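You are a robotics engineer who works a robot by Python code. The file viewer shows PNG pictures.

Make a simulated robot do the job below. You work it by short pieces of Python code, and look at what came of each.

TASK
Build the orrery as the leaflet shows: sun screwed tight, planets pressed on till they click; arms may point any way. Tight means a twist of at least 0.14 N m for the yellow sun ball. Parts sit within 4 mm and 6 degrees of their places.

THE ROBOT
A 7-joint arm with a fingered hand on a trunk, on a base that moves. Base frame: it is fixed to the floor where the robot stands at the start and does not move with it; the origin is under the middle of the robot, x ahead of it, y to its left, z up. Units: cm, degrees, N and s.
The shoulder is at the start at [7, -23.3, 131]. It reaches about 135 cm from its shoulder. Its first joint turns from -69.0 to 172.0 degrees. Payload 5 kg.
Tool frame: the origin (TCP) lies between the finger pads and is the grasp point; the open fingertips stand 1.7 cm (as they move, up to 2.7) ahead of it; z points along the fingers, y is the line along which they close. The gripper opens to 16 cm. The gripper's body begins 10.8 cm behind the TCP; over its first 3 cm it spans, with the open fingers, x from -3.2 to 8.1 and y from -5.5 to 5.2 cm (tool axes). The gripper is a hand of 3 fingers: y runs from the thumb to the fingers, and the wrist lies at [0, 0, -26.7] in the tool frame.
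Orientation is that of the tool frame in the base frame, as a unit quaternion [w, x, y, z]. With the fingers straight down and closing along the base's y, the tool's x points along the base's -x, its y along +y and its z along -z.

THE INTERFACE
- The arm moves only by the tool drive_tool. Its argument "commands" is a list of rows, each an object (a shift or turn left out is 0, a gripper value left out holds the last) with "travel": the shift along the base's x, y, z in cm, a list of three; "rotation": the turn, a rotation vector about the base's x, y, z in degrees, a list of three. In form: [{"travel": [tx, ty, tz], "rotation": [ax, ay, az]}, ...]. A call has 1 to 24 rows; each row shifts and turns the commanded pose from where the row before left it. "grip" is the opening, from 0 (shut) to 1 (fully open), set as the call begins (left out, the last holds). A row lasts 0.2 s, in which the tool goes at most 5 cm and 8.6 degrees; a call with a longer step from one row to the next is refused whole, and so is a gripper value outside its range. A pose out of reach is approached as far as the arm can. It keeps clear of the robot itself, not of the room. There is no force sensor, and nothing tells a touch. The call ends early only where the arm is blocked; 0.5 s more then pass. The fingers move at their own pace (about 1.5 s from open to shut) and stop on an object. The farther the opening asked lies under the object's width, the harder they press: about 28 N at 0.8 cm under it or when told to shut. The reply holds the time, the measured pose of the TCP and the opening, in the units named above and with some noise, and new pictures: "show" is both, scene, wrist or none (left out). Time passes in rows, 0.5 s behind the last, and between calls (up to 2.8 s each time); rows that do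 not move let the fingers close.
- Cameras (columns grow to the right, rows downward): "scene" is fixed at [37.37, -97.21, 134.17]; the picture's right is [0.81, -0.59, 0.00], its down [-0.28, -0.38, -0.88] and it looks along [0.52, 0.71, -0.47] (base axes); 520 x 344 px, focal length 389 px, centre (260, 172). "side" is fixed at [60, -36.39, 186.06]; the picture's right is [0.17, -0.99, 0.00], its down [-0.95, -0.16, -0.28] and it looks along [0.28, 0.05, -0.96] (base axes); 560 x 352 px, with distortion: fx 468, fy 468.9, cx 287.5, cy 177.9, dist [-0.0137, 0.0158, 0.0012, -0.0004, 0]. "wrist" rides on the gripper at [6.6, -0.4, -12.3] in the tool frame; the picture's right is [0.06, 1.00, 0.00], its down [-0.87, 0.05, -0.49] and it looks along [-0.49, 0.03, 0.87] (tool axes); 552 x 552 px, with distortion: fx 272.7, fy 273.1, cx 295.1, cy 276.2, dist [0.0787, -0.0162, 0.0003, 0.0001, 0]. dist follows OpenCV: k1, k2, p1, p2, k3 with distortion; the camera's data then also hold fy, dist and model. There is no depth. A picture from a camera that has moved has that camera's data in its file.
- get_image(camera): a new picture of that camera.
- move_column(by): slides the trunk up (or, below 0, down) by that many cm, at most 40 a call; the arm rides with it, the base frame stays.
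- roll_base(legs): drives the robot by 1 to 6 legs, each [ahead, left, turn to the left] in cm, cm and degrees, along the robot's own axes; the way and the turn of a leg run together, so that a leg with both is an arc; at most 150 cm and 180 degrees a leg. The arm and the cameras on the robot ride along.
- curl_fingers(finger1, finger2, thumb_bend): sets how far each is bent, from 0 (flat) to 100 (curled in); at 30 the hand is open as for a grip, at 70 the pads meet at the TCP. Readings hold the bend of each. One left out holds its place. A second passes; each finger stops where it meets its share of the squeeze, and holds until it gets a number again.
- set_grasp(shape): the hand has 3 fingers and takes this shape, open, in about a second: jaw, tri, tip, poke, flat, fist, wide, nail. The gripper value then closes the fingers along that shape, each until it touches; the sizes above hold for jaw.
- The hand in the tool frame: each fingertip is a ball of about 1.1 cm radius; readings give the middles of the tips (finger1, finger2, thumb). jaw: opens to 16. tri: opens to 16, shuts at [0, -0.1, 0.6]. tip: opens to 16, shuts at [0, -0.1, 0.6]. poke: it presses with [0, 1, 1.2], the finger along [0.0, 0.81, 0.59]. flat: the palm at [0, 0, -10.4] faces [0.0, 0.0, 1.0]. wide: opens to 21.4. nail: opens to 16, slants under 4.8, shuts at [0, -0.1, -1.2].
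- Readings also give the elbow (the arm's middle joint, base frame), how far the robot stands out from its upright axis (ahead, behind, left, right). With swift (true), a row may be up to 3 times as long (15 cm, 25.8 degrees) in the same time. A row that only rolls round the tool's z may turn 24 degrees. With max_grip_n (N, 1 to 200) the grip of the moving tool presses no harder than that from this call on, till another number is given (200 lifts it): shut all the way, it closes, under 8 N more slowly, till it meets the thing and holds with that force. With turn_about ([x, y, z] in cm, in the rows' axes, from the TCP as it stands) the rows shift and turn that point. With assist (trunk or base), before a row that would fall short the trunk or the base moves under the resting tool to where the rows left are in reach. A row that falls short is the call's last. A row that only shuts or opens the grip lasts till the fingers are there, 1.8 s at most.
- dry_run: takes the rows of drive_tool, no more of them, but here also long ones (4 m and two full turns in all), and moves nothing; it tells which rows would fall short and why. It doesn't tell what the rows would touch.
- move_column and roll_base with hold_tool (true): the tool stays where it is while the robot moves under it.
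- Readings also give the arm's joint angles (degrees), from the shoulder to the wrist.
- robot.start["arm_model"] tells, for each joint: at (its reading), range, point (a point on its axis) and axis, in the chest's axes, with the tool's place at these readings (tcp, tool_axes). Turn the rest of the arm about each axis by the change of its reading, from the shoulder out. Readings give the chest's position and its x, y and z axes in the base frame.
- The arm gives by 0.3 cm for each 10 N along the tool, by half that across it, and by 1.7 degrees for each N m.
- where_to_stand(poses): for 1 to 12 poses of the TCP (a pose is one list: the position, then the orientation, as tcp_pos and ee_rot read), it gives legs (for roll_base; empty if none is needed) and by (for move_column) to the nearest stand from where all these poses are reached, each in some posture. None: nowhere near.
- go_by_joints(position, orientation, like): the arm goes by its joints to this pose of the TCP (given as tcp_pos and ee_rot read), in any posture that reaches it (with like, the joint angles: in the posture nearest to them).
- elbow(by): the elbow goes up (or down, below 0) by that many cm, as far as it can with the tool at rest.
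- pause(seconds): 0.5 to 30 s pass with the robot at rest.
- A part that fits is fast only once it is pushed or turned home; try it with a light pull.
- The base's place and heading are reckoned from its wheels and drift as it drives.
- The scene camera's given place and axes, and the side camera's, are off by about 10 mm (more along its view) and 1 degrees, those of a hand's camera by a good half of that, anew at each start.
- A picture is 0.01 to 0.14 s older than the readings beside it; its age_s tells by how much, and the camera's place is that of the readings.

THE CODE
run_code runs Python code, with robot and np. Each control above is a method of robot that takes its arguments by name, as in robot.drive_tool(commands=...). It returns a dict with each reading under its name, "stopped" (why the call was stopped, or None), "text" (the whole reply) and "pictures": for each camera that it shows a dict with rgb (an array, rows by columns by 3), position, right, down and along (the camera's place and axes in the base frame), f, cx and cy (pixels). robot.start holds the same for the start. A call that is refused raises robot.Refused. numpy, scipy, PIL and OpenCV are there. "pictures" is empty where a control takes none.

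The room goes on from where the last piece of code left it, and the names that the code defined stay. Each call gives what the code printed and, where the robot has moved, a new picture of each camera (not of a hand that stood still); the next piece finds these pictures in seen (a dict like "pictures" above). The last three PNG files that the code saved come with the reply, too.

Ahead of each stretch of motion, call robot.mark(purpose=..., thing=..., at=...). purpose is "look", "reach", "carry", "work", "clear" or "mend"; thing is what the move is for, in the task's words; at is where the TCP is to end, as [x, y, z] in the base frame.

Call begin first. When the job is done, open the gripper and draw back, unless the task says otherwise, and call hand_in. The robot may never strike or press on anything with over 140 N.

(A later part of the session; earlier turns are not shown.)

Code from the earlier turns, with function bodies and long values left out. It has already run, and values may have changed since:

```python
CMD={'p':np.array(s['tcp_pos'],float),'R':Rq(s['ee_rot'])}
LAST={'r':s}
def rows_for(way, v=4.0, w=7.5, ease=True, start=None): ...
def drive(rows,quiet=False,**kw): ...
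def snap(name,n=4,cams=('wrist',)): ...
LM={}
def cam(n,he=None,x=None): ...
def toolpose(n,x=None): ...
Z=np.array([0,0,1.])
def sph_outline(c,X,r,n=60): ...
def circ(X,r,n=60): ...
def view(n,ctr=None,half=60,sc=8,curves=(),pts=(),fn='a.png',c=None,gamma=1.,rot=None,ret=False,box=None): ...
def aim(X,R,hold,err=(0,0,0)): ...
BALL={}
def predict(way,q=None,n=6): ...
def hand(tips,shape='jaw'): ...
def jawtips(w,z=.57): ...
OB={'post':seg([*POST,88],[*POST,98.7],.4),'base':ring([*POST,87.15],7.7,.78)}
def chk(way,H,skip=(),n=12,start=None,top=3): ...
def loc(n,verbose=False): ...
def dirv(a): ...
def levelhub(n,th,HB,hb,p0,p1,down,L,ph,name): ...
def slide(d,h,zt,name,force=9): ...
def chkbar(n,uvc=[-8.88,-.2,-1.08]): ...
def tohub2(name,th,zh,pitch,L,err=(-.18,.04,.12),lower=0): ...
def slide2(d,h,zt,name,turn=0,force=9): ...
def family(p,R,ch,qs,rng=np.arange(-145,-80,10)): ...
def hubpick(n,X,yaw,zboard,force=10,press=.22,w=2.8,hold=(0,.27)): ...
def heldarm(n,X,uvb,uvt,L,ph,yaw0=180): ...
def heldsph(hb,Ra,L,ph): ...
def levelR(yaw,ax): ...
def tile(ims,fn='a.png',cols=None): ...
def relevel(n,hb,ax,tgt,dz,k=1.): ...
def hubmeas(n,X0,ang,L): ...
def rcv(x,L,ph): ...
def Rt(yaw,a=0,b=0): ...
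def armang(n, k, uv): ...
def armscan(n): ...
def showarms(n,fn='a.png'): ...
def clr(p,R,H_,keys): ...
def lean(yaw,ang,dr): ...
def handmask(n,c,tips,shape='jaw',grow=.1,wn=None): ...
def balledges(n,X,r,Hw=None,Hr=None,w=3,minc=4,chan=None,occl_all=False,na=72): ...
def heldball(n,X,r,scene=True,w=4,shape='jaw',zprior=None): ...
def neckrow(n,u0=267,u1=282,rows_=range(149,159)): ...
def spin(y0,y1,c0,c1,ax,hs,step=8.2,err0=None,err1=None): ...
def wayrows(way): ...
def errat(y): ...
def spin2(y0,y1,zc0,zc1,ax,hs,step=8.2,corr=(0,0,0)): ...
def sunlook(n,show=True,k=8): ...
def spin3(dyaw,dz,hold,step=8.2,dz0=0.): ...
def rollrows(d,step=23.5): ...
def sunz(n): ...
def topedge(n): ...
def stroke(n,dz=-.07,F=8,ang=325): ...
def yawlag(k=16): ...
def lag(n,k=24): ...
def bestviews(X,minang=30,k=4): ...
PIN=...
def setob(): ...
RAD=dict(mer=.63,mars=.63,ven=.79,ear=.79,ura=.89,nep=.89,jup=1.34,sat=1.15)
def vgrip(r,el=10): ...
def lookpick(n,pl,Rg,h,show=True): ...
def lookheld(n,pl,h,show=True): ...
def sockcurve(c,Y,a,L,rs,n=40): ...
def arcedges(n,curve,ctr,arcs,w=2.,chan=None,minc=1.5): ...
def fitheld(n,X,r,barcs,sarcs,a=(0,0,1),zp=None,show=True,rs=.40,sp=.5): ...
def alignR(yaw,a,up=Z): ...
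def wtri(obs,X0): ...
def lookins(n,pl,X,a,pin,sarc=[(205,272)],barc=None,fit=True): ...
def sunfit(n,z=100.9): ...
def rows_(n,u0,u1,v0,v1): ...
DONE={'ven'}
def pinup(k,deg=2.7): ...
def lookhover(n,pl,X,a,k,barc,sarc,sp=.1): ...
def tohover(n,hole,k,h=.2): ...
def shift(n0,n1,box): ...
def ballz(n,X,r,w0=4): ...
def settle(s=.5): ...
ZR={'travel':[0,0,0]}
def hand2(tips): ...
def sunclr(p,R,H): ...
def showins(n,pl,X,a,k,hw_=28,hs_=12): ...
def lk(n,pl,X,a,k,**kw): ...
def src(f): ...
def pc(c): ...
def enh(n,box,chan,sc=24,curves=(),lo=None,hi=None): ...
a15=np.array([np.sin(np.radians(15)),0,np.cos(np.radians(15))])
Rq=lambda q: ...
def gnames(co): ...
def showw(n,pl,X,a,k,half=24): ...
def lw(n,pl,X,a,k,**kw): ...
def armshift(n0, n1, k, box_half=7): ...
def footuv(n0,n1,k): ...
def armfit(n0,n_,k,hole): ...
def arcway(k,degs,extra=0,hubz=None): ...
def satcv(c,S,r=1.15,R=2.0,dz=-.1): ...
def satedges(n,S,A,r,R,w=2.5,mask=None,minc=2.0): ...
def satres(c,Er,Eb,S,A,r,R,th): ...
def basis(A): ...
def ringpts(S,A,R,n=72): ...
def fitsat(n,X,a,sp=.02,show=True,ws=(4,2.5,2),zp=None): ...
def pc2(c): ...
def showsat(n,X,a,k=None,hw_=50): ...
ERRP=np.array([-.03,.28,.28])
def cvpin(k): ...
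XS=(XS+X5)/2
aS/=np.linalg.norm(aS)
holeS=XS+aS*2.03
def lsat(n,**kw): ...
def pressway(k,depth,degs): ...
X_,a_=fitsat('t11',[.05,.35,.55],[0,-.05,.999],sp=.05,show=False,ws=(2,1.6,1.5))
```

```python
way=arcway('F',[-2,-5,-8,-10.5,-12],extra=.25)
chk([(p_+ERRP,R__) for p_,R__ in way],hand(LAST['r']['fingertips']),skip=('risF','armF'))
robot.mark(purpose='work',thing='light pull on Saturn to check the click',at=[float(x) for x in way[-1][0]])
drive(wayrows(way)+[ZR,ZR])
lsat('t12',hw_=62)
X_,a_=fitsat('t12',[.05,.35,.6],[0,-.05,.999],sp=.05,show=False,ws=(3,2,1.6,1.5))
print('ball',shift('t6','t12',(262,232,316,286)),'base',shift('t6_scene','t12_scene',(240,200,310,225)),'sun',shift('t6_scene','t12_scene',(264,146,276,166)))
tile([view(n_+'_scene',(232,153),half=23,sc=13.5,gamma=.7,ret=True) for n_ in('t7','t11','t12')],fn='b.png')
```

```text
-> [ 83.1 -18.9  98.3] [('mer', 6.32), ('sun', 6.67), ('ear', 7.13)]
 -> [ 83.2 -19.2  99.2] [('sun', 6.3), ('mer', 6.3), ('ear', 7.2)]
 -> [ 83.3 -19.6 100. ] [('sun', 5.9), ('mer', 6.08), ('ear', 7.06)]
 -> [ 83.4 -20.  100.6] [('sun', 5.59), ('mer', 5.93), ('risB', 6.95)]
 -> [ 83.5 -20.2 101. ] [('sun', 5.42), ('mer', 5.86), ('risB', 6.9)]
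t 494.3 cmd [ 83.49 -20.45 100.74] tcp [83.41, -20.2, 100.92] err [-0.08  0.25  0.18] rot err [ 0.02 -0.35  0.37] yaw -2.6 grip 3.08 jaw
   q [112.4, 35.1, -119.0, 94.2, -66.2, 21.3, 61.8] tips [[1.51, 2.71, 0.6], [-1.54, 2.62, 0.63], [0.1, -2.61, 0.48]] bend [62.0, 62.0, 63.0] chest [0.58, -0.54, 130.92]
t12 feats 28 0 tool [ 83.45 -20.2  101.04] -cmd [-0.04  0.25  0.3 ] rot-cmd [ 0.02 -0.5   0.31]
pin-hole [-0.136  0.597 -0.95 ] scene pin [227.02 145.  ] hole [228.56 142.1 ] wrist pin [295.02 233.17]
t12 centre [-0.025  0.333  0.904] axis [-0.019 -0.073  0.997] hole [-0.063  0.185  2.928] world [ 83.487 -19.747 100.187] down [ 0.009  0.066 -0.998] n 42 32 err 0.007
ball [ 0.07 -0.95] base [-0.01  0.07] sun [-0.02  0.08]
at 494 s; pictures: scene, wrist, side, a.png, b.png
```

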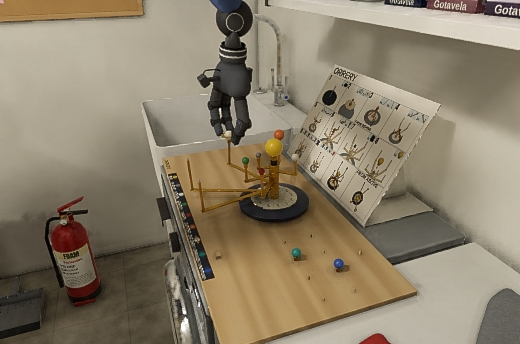

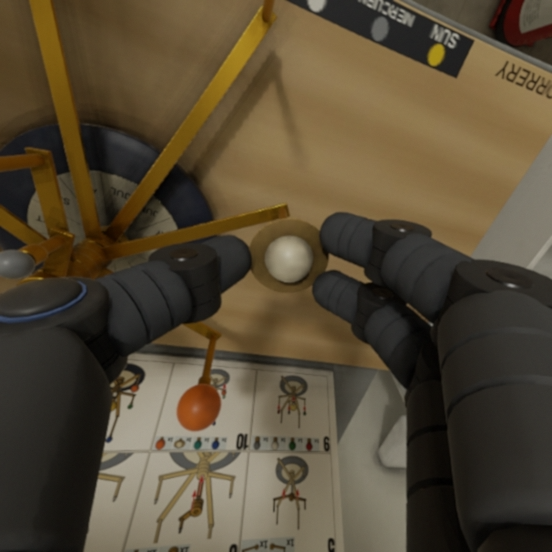

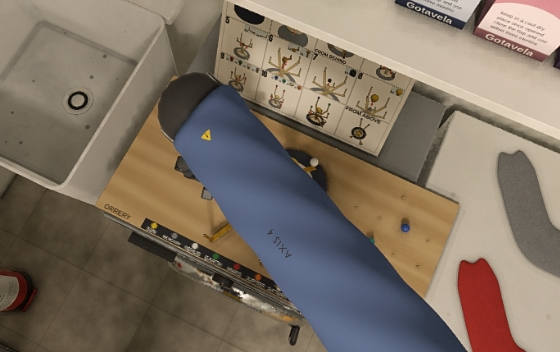

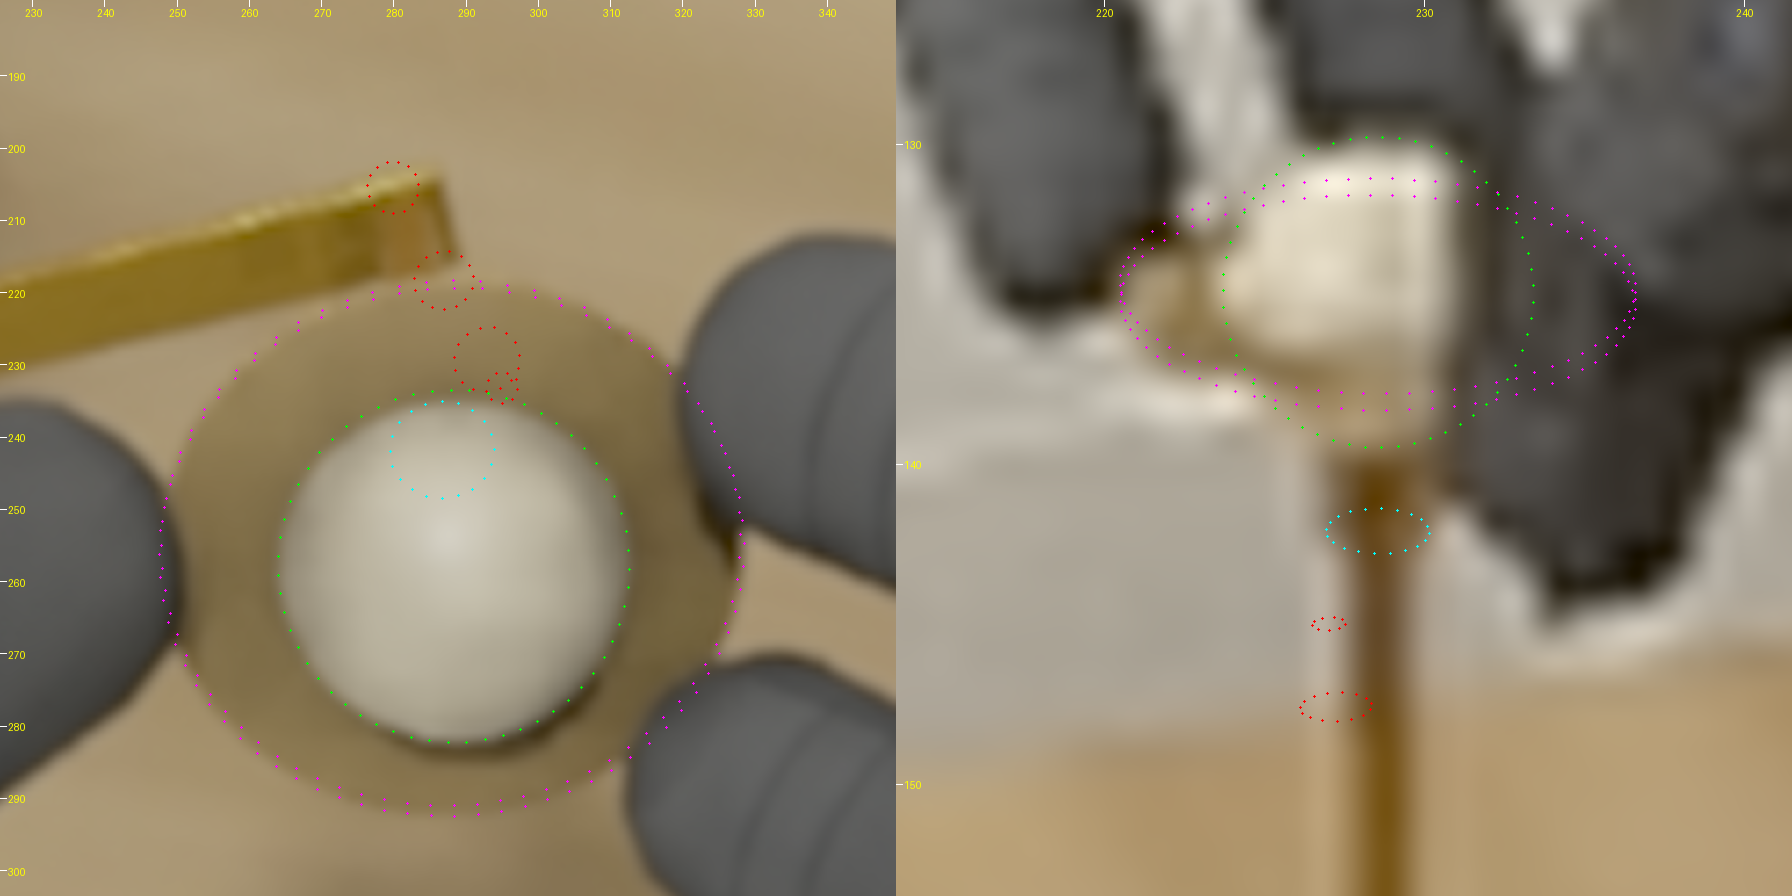

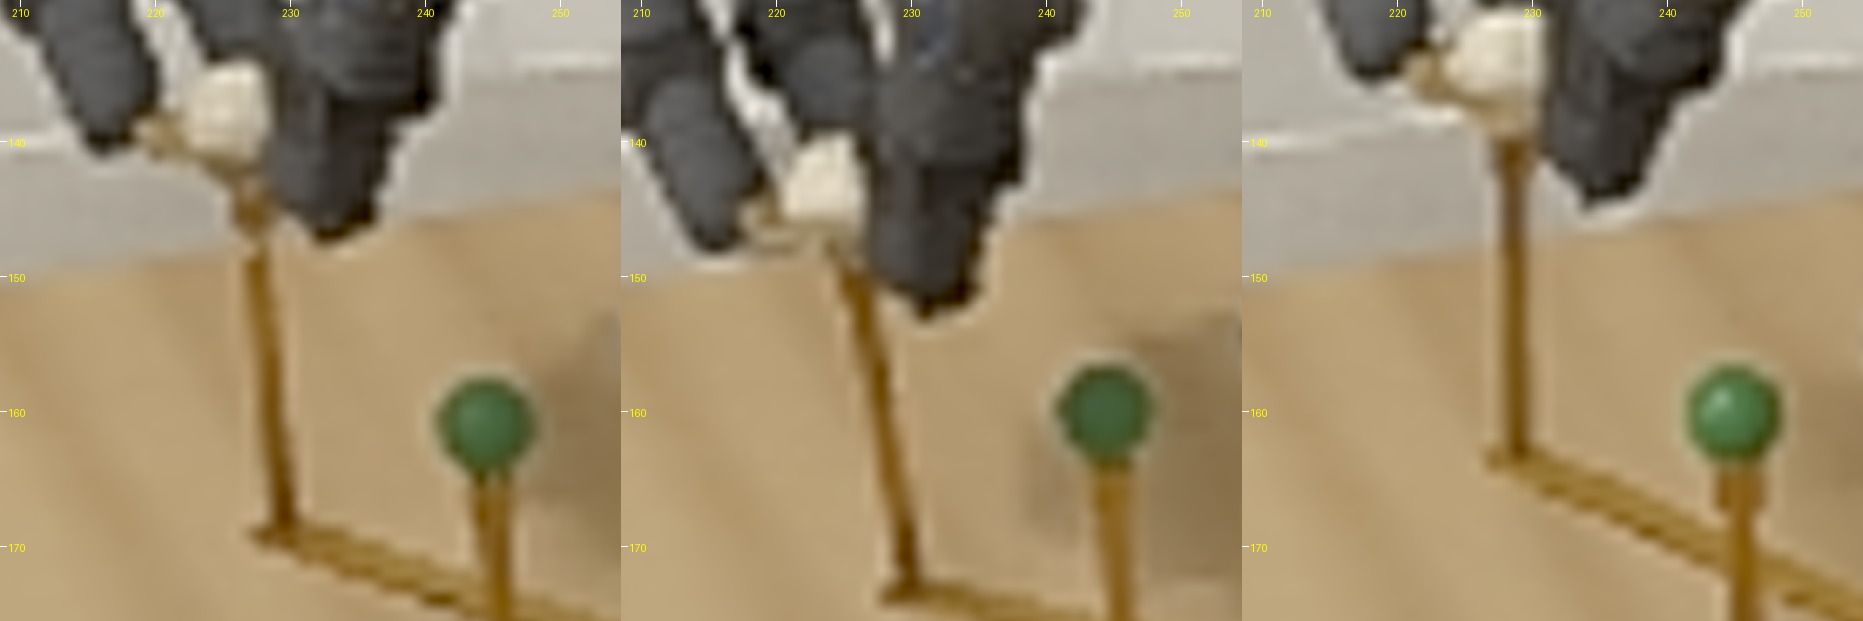

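```python
DONE.add('sat'); SAT=PIN['F']+pinup('F')*(2.03-.68); OB['sat']=np.r_[[[*SAT,1.19]],np.c_[ringpts(SAT,pinup('F'),1.9,24),np.full(24,.08)]]
pl='ura'; hU,tU,wU=vgrip(.89); hU=np.array([.04,.38,.85])
Rg=alignR(8,a15); ERRP=np.array([-.05,.3,.2])
ph=aim(LM['ura']+[0,0,2.4],Rg,hU,ERRP)
w0=arcway('F',[3.2,6.2],extra=-.15); P1,R1=w0[-1]
w1=[(P1+Z*.7,R1),(P1+[0,0,2.2],R1)]
w2=[(P1+[-1.5,-2.5,5.0],R1),(np.array([78.5,-33,105.]),alignR(2,(a15*.4+Z))),(np.array([77,-46,103.]),alignR(6,(a15+Z*.3))),(np.array([77,-52.5,97.]),Rg),(ph+[0,0,1.6],Rg),(ph,Rg)]
chk([(p_+ERRP,R__) for p_,R__ in w0+w1],hand(jawtips(4.6)),top=4)
chk([(p_+ERRP,R__) for p_,R__ in w2[:2]],hand(jawtips(4.0)),top=4,start=(w1[-1][0]+ERRP,R1))
chk([(p_+ERRP,R__) for p_,R__ in w2+[(ph-Z*2.4,Rg)]],hand(jawtips(wU+1.4)),top=4,start=(w1[-1][0]+ERRP,R1)); predict(w1+w2)
```

```text
-> [ 83.3 -19.7 100.1] [('sat', 0.45), ('risF', 2.64), ('sun', 4.81), ('mer', 5.09)]
 -> [ 83.2 -19.3  99.3] [('sat', 0.3), ('risF', 2.36), ('sun', 5.52), ('mer', 5.64)]
 -> [ 83.2 -19.3 100. ] [('sat', 0.34), ('risF', 2.38), ('mer', 5.89), ('sun', 5.91)]
 -> [ 83.2 -19.3 101.5] [('sat', 0.62), ('risF', 2.78), ('sun', 6.24), ('mer', 6.29)]
 -> [ 81.7 -21.8 104.3] [('sat', 1.54), ('risF', 3.57), ('mer', 6.61), ('sun', 6.96)]
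 -> [ 78.4 -32.7 105.2] [('sat', 2.94), ('ear', 3.38), ('mars', 4.27), ('mer', 4.29)]
 -> [ 81.7 -21.8 104.3] [('sat', 1.04), ('risF', 3.16), ('sun', 7.3), ('mer', 7.31)]
 -> [ 78.4 -32.7 105.2] [('sat', 3.09), ('ear', 3.48), ('mer', 4.49), ('mars', 4.69)]
 -> [ 77.  -45.7 103.2] [('mars', 2.61), ('ear', 3.55), ('risE', 4.18), ('mer', 4.7)]
 -> [ 77.  -52.2  97.2] [('mars', 4.45), ('risE', 5.65), ('ura', 6.79), ('nep', 8.78)]
 -> [ 77.3 -53.   92.9] [('ura', 2.55), ('nep', 5.13), ('mars', 7.22), ('risE', 7.8)]
 -> [ 77.3 -53.   91.3] [('ura', 1.29), ('nep', 4.3), ('mars', 7.46), ('risE', 7.83)]
 -> [ 77.3 -53.   88.9] [('ura', 0.36), ('nep', 3.48), ('mars', 7.75), ('risE', 7.87)]
[ 83.3 -19.6  99.8] -3 q [ 112.   32. -120.   95.  -68.   18.   64.] err 0.0 shelf 12.2
[ 83.3 -19.6 101.3] -3 q [ 113.   32. -120.   95.  -69.   19.   64.] err 0.0 shelf 13.8
[ 81.8 -22.1 104.1] -3 q [ 116.   35. -120.   97.  -71.   20.   64.] err 0.0 shelf 13.9
[ 78.5 -33.  105. ] 2 q [ 121.   45. -124.  104.  -71.   15.   54.] err 0.0 shelf 14.9
[ 77. -46. 103.] 6 q [ 124.   59. -128.  107.  -68.    6.   39.] err 0.0 shelf 16.6
[ 77.  -52.5  97. ] 8 q [ 121.   65. -131.  105.  -62.    2.   30.] err 0.0 shelf 17.2
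[ 77.4 -53.3  92.7] 8 q [ 117.   65. -132.  103.  -58.    0.   28.] err 0.0 shelf 17.5
[ 77.4 -53.3  91.1] 8 q [ 116.   65. -132.  103.  -56.   -0.   28.] err 0.0 shelf 17.8
at 494 s; pictures: none, as the robot has not moved
```

```python
robot.mark(purpose='clear',thing='Saturn',at=[float(x) for x in w2[0][0]])
drive(wayrows(w0),quiet=True)
drive([ZR,ZR]+wayrows(w1+[(P1+[-.4,-.6,3.8],R1)]),grip=4.6/16,max_grip_n=3,quiet=True)
robot.mark(purpose='reach',thing='Uranus',at=[float(x) for x in ph])
drive(rows_for(w2,v=4.2)+[ZR],grip=float((wU+1.4)/16))
d,Y=lookpick('u1','ura',Rg,hU)
snap('u1',24,('side','scene'))
def pc3(c): return [sph_outline(c,SAT,1.19,30),ringpts(SAT,pinup('F'),1.97,40)]+[circ(PIN[k],.13,8) for k in 'DA']
tile([view('u1_scene',box=(180,125,310,220),sc=9,gamma=.8,ret=True,curves=pc3(cam('u1_scene'))),view('u1_side',box=(195,115,325,270),sc=5.5,gamma=.8,ret=True,curves=pc3(cam('u1_side')))],fn='b.png')
```

```text
t 500.4 cmd [ 77.4  -53.25  91.09] tcp [77.36, -53.14, 91.3] err [-0.04  0.11  0.21] rot err [-0.14 -0.21  0.19] yaw 8.2 grip 2.45 jaw
   q [111.4, 65.9, -124.8, 102.8, -59.9, -2.4, 27.0] tips [[1.51, 2.18, 0.67], [-1.49, 2.2, 0.6], [-0.01, -2.39, 0.41]] bend [64.0, 64.0, 64.0] chest [0.55, -0.79, 131.08]
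u1 feats 65 1 tool [ 77.43 -53.17  91.39] -cmd [0.03 0.08 0.29] rot-cmd [-0.09 -0.25  0.15]
u1 ball in tool [0.767 0.618 3.174] world [ 77.433 -52.552  88.12 ] n [54, 72] err 0.008
ball - hold point [-0.123  0.218 -2.434] LM [ 77.48 -52.55  88.06]
at 500 s; pictures: scene, wrist, side, a.png, b.png
```

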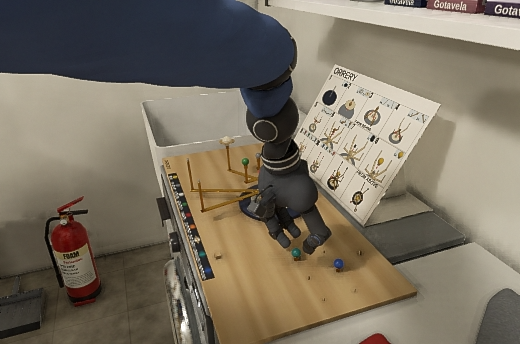

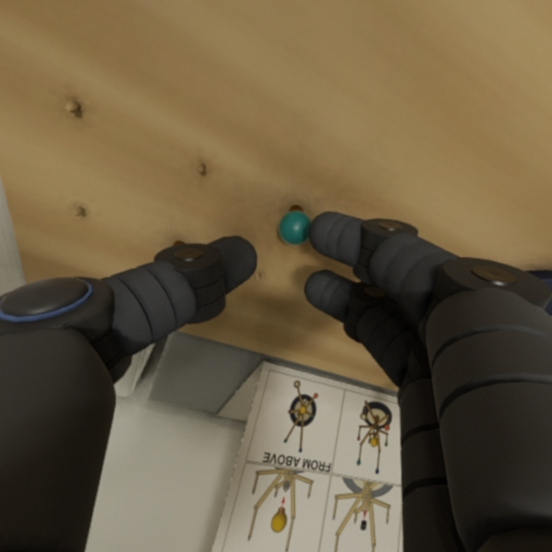

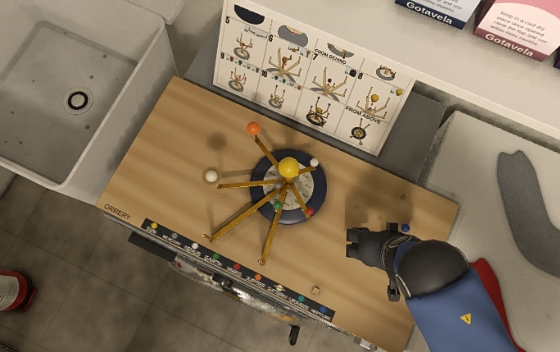

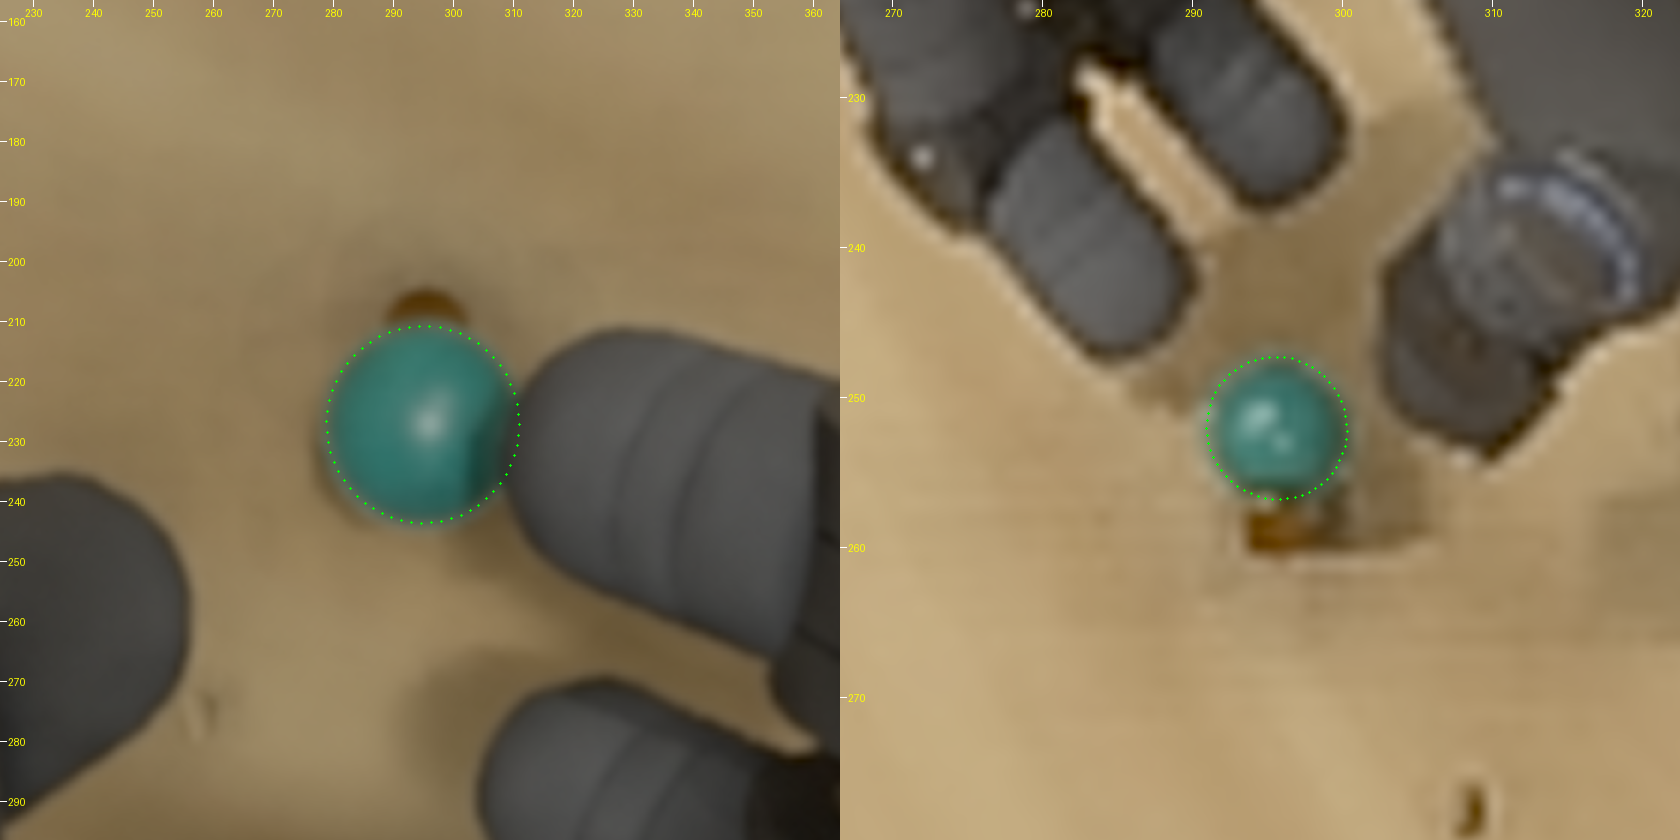

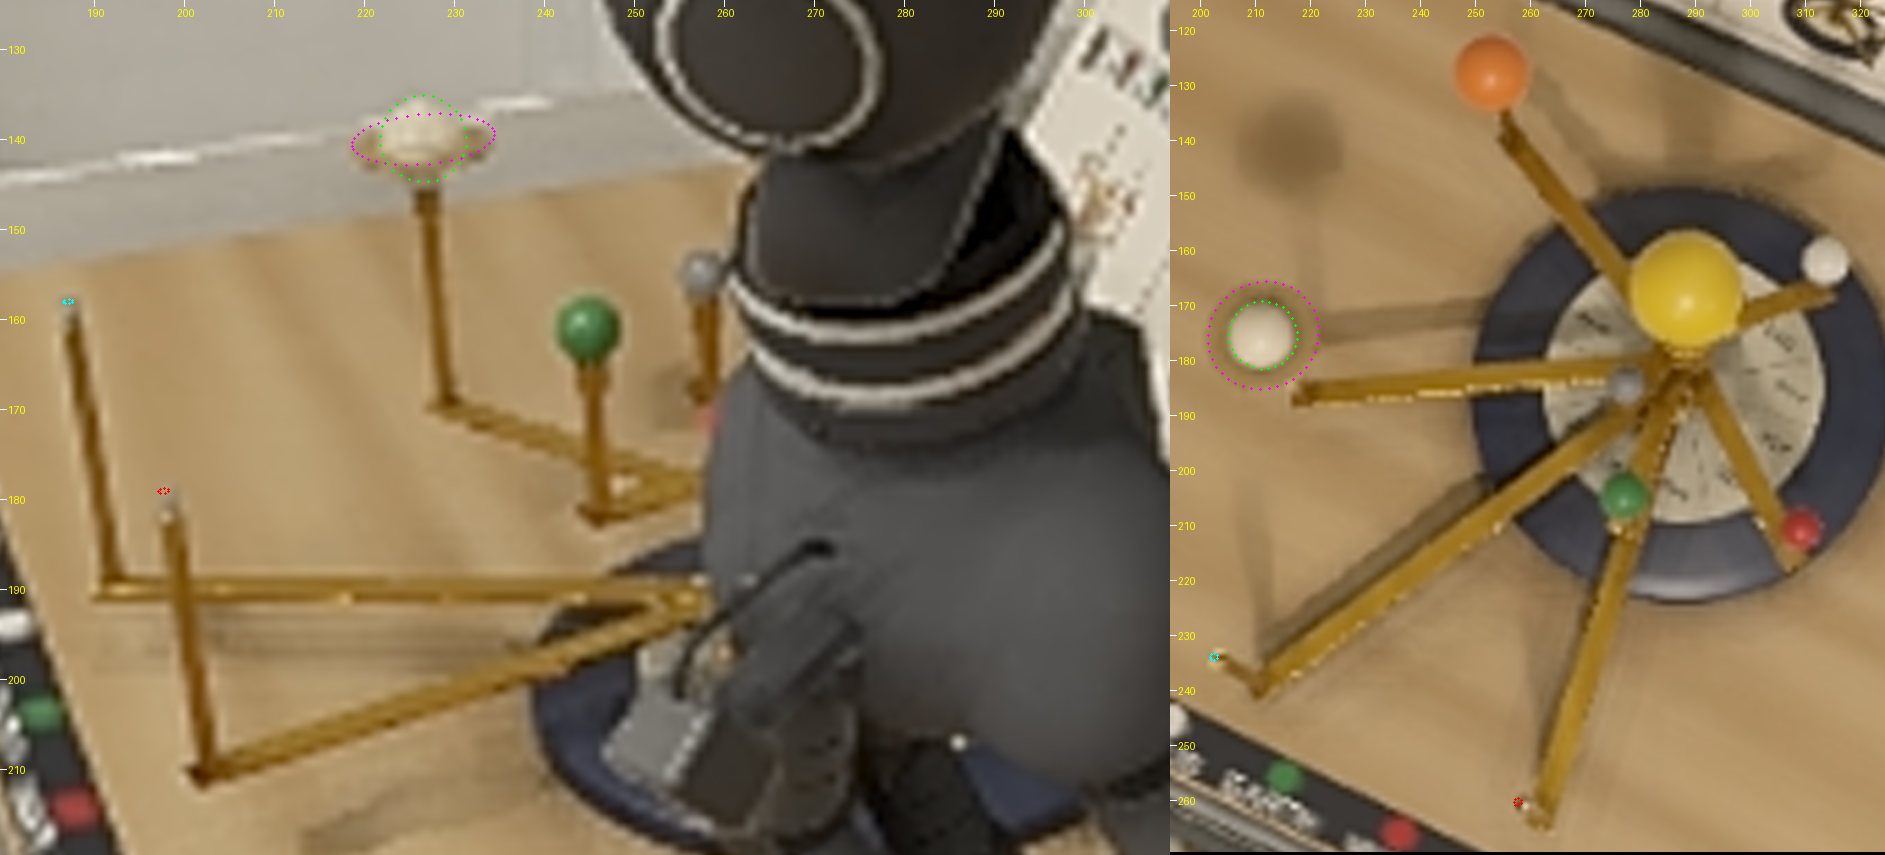

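```python
dd=np.array([-.09,.14,-2.43])
drive(wayrows([(CMD['p']+dd*[.6,.6,.35],Rg),(CMD['p']+dd*[1,1,.75],Rg),(CMD['p']+dd,Rg)])+[ZR,ZR])
d,Y=lookpick('u2','ura',Rg,hU)
BARU=[(-3,25),(65,110),(112,145),(210,245)]
XU,aU=fitheld('u2',toolpose('u2')[1].inv().apply(LM['ura']-toolpose('u2')[0]),.89,[(0,240),(300,360)],[(215,325)],a=a15,sp=.5,show=False)
```

```text
t 501.5 cmd [ 77.31 -53.11  88.66] tcp [77.16, -53.06, 88.94] err [-0.15  0.05  0.28] rot err [-0.14 -0.21  0.19] yaw 8.2 grip 2.45 jaw
   q [107.5, 66.3, -122.0, 102.6, -59.6, -4.1, 26.5] tips [[1.51, 2.18, 0.67], [-1.49, 2.2, 0.6], [-0.01, -2.39, 0.41]] bend [64.0, 64.0, 64.0] chest [0.5, -0.68, 130.8]
u2 feats 56 1 tool [ 77.23 -52.93  88.98] -cmd [-0.08  0.18  0.32] rot-cmd [-0.1  -0.23  0.2 ]
u2 ball in tool [0.072 0.344 0.732] world [ 77.302 -52.573  88.251] n [72, 72] err 0.009
ball - hold point [-0.056 -0.045  0.106] LM [ 77.48 -52.55  88.06]
u2 ball [-0.042  0.341  0.962] r 0.903 axis [0.274 0.003 0.962] hole [0.431 0.345 2.626] n 100 24 err 0.006 0.002
at 502 s; pictures: scene, wrist, side, a.png
```

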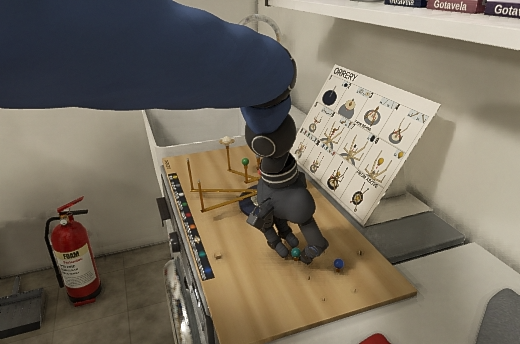

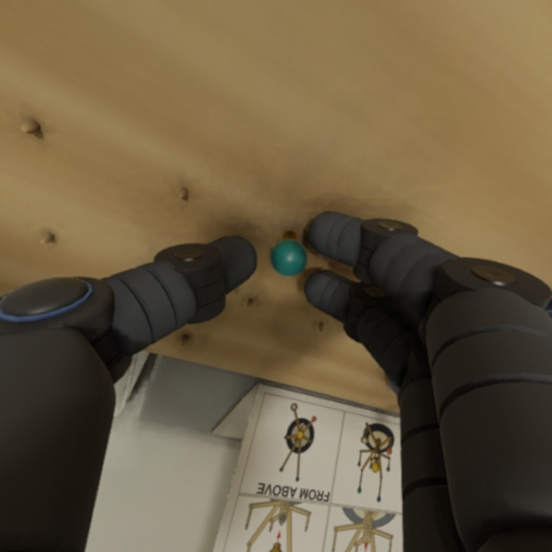

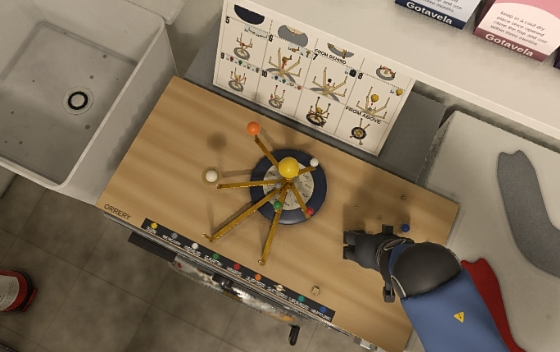

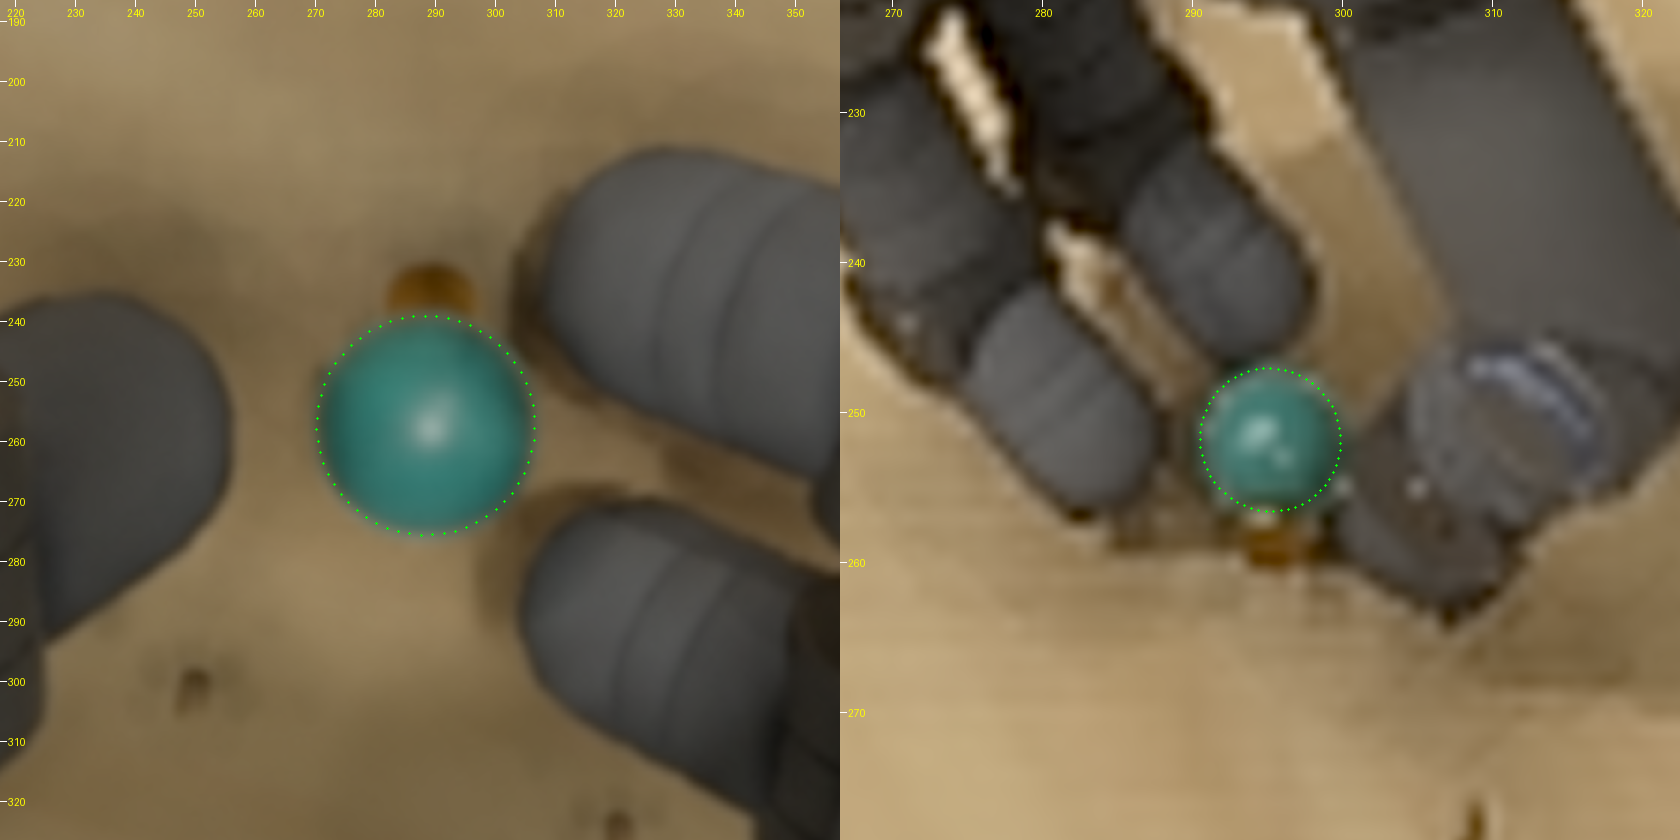

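```python
RAD['ura']=.9
drive([ZR],grip=.25/16,max_grip_n=4)
snap('u3',12,('wrist',)); snap('u3',20,('scene',)); loc('u3')
XU,aU=fitheld('u3',[-.04,.36,.96],.9,BARU,[(205,285)],a=a15,sp=.5)
```

```text
t 502.8 cmd [ 77.31 -53.11  88.66] tcp [77.18, -53.05, 88.95] err [-0.13  0.06  0.29] rot err [-0.14 -0.21  0.19] yaw 8.2 grip 0.8 jaw
   q [107.5, 66.3, -122.0, 102.6, -59.5, -4.0, 26.5] tips [[1.49, 1.33, 0.6], [-1.52, 1.26, 0.64], [-0.07, -1.63, 0.32]] bend [69.0, 69.0, 67.0] chest [0.5, -0.68, 130.79]
u3 feats 48 0 tool [ 77.25 -52.92  88.97] -cmd [-0.06  0.19  0.31] rot-cmd [-0.06 -0.29  0.19]
u3 ball [-0.064  0.276  0.96 ] r 0.9 axis [0.34  0.034 0.94 ] hole [0.528 0.336 2.595] n 48 16 err 0.009 0.007
at 503 s; pictures: scene, wrist, side, a.png
```

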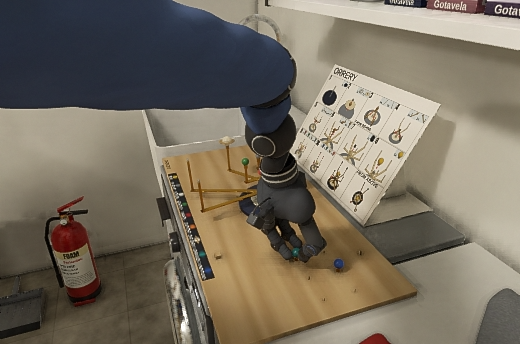

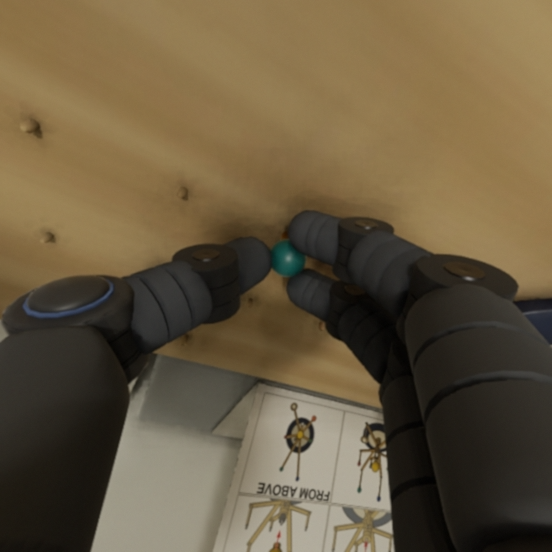

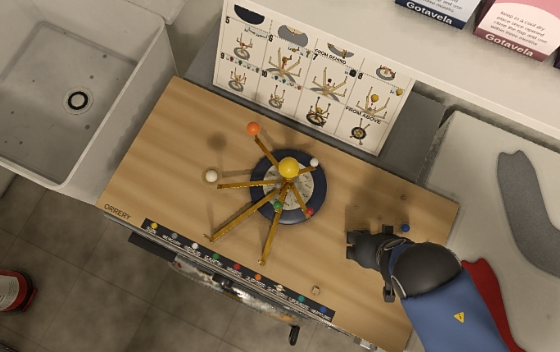

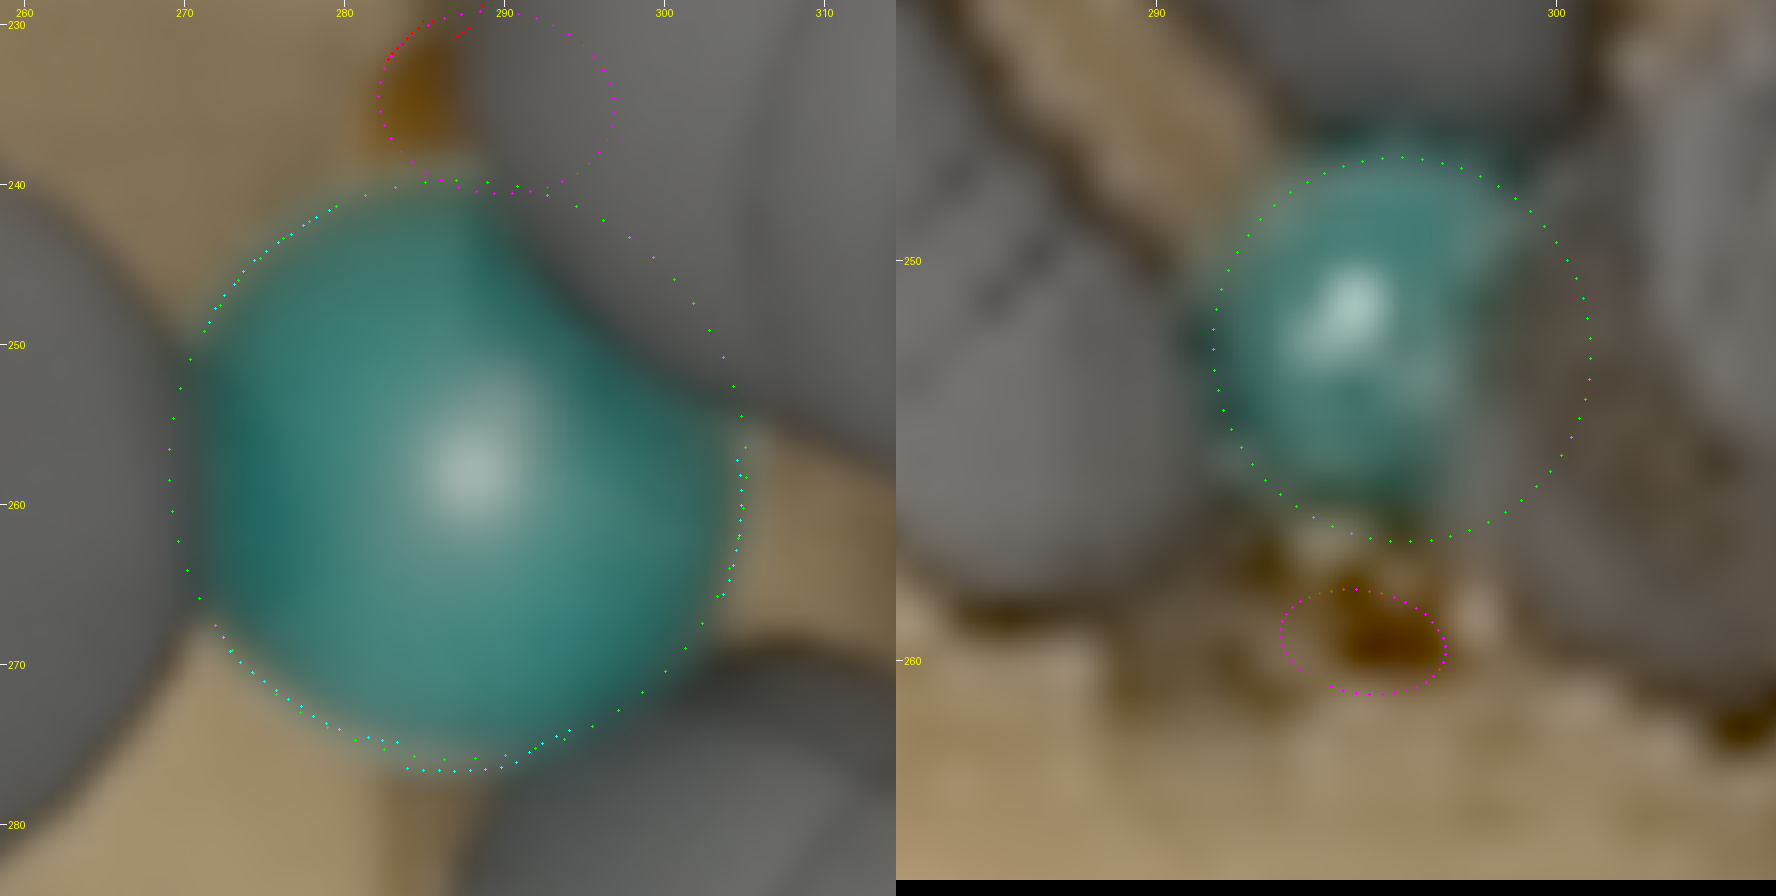

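```python
BALL.pop('ura',None); OB.pop('ura',None)
robot.mark(purpose='carry',thing='Uranus',at=[float(x) for x in PIN['A']+[0,0,2.2]])
drive([{'travel':[0,0,z]} for z in(.4,.8,1.2,1.0)]+[ZR,ZR])
snap('u4',16,('wrist',)); snap('u4',30,('scene',)); loc('u4')
print('ball',shift('u3','u4',(274,245,300,272)),'socket',shift('u3','u4',(278,227,287,240)))
XU,aU=fitheld('u4',XU,.9,BARU,[(165,245)],a=(.29,.03,.956),sp=.5,show=False)
p,R_=toolpose('u4'); cv=lambda n_,X,a:[sph_outline(cam(n_),toolpose(n_)[0]+toolpose(n_)[1].apply(X),.9),sockcurve(cam(n_),toolpose(n_)[0]+toolpose(n_)[1].apply(X),toolpose(n_)[1].apply(a),1.74,.4)]
aU2=np.array([.274,.003,.962])
tile([view('u2',box=(274,224,304,254),sc=15,gamma=.6,ret=True,curves=cv('u2',[-.042,.341,.962],aU2)),view('u3',box=(274,224,304,254),sc=15,gamma=.6,ret=True,curves=cv('u3',[-.042,.341,.962],aU2)),view('u4',box=(274,224,304,254),sc=15,gamma=.6,ret=True,curves=cv('u4',XU,aU)),view('u4_scene',p+R_.apply(XU+aU*.8),half=10,sc=22.5,gamma=.6,ret=True,curves=[sph_outline(cam('u4_scene'),p+R_.apply(XU),.9),sockcurve(cam('u4_scene'),p+R_.apply(XU),R_.apply(aU),1.74,.4)])])
```

```text
t 504.2 cmd [ 77.31 -53.11  92.06] tcp [77.25, -52.89, 92.31] err [-0.06  0.22  0.25] rot err [-0.14 -0.21  0.19] yaw 8.2 grip 0.68 jaw
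   q [109.6, 66.9, -120.3, 103.3, -63.0, -2.8, 26.9] tips [[1.49, 1.33, 0.6], [-1.52, 1.26, 0.64], [0.03, -1.61, 0.5]] bend [69.0, 69.0, 68.0] chest [0.5, -0.68, 130.8]
u4 feats 57 0 tool [ 77.25 -52.93  92.47] -cmd [-0.06  0.18  0.41] rot-cmd [-0.07 -0.27  0.16]
ball [ 0.99 -0.06] socket [0.01 1.36]
u4 ball [-0.032  0.33   0.96 ] r 0.902 axis [ 0.28  -0.015  0.96 ] hole [0.456 0.304 2.63 ] n 48 22 err 0.007 0.005
at 504 s; pictures: scene, wrist, side, a.png
```

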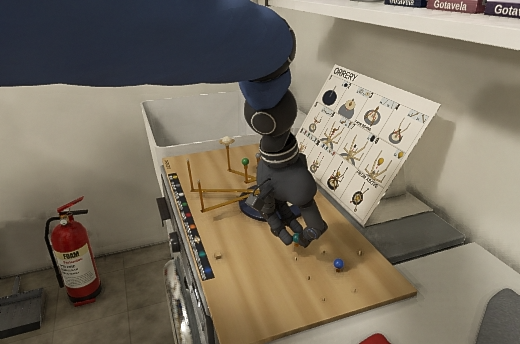

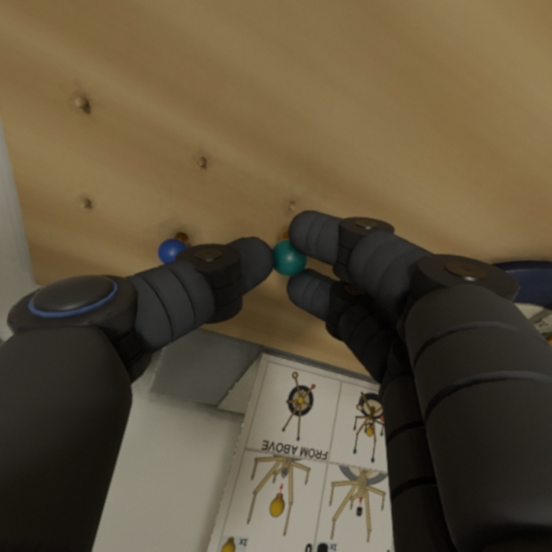

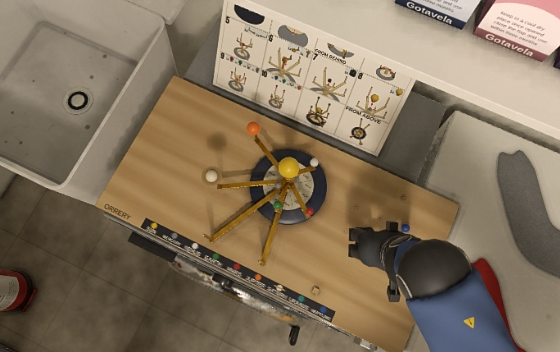

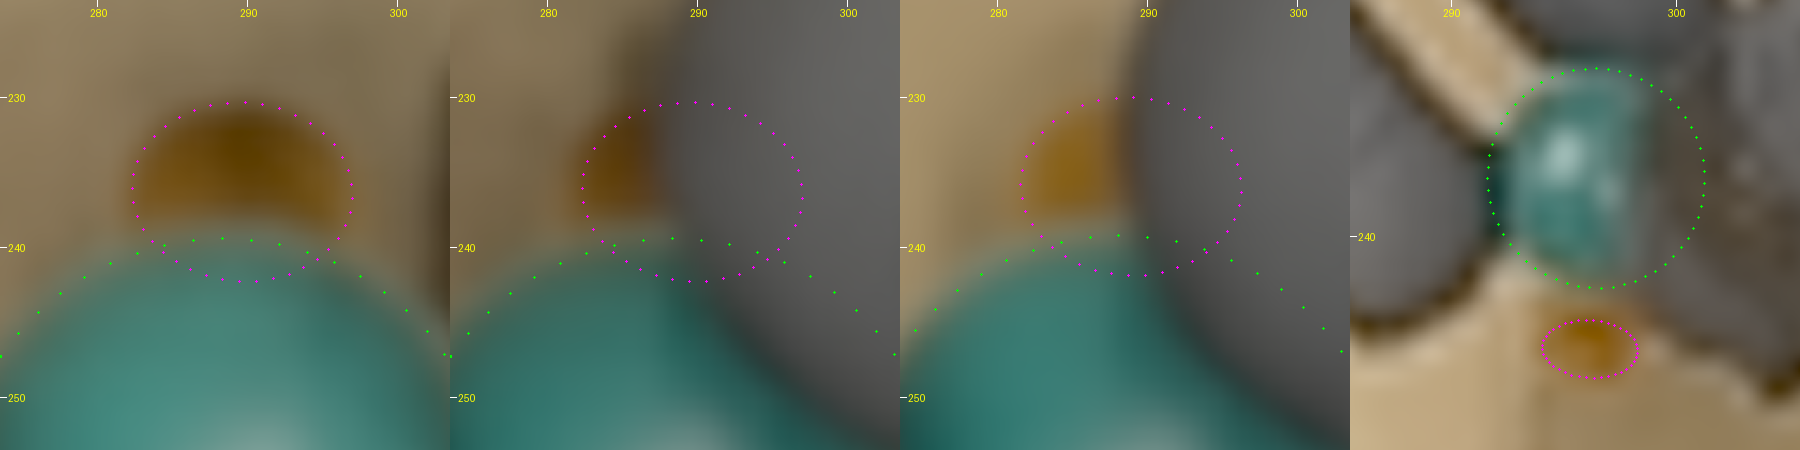

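```python
holeU=XU+aU*1.74
PIN['A']=PIN['A']+[0,-.08,-.08]; setob()
RA=alignR(12,aU,pinup('A')); ERRP=np.array([-.08,.3,.3])
ph=aim(PIN['A']+[0,0,1.6]+RA.apply([0,.3,0]),RA,holeU,ERRP)
way=[(CMD['p']+[-.8,1,4.5],Rg),(np.array([73,-45,102.]),Rg),(np.array([69.8,-36,103.6]),RA),(ph+[0,-1,1.0],RA),(ph,RA)]
HH=np.r_[hand(LAST['r']['fingertips']),[[*XU,.9],[*(XU+aU*1.4),.45]]]
chk([(p_+ERRP,R__) for p_,R__ in way],HH); predict(way)
drive(rows_for(way,v=4.2)+[ZR,ZR])
d=lw('u5','ura',XU,aU,'A')
X5,a5=fitheld('u5',XU,.9,BARU,[(165,245)],a=aU,sp=.5,show=False)
tile([view('u5',PIN['A']-[0,0,.7],half=16,sc=28,gamma=.6,ret=True,curves=cvpin('A')),view('u5_scene',PIN['A']-[0,0,.7],half=8,sc=56,gamma=.7,ret=True,curves=cvpin('A'))],fn='b.png')
```

```text
-> [ 76.4 -51.8  96.9] [('nep', 5.44), ('mars', 7.58), ('risE', 8.23)]
 -> [ 72.9 -44.7 102.3] [('mars', 5.62), ('risE', 6.59), ('armE', 9.37)]
 -> [ 69.7 -35.7 103.9] [('mars', 5.37), ('risA', 5.54), ('risE', 6.4)]
 -> [ 68.5 -31.9 102.6] [('risA', 2.47), ('ear', 8.07), ('mars', 8.44)]
 -> [ 68.5 -30.9 101.6] [('risA', 1.41), ('ear', 8.72), ('armA', 8.8)]
[ 76.5 -52.1  96.6] 8 q [ 113.   67. -119.  105.  -67.   -1.   29.] err 0.0 shelf 17.8
[ 73. -45. 102.] 8 q [ 117.   66. -117.  114.  -72.   -1.   39.] err 0.0 shelf 18.8
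[ 69.8 -36.  103.6] 12 q [ 117.   63. -115.  124.  -71.   -4.   47.] err 0.0 shelf 23.9
[ 68.5 -32.2 102.3] 12 q [ 116.   60. -115.  127.  -70.   -6.   53.] err 0.0 shelf 29.6
[ 68.5 -31.2 101.3] 12 q [ 115.   59. -115.  127.  -69.   -7.   54.] err 0.0 shelf 31.7
t 506.6 cmd [ 68.53 -31.17 101.26] tcp [68.36, -30.99, 101.56] err [-0.17  0.18  0.3 ] rot err [-0.24 -0.21  0.02] yaw 12.3 grip 0.68 jaw
   q [114.9, 58.8, -114.3, 127.7, -69.7, -7.7, 54.6] tips [[1.49, 1.33, 0.6], [-1.52, 1.26, 0.64], [0.04, -1.5, 0.49]] bend [69.0, 69.0, 68.0] chest [0.48, -0.71, 130.94]
u5 feats 77 0 tool [ 68.42 -31.   101.64] -cmd [-0.11  0.17  0.38] rot-cmd [-0.16 -0.33  0.11]
model pin wrist [287.25 217.62] hole wrist [288.92 236.06] pin scene [197.91 179.55] hole scene [196.55 172.25] pin-hole [ 0.076 -0.153 -1.684]
u5 ball [-0.026  0.302  0.96 ] r 0.94 axis [ 0.267 -0.01   0.964] hole [0.439 0.285 2.637] n 48 22 err 0.011 0.003
at 507 s; pictures: scene, wrist, side, a.png, b.png
```

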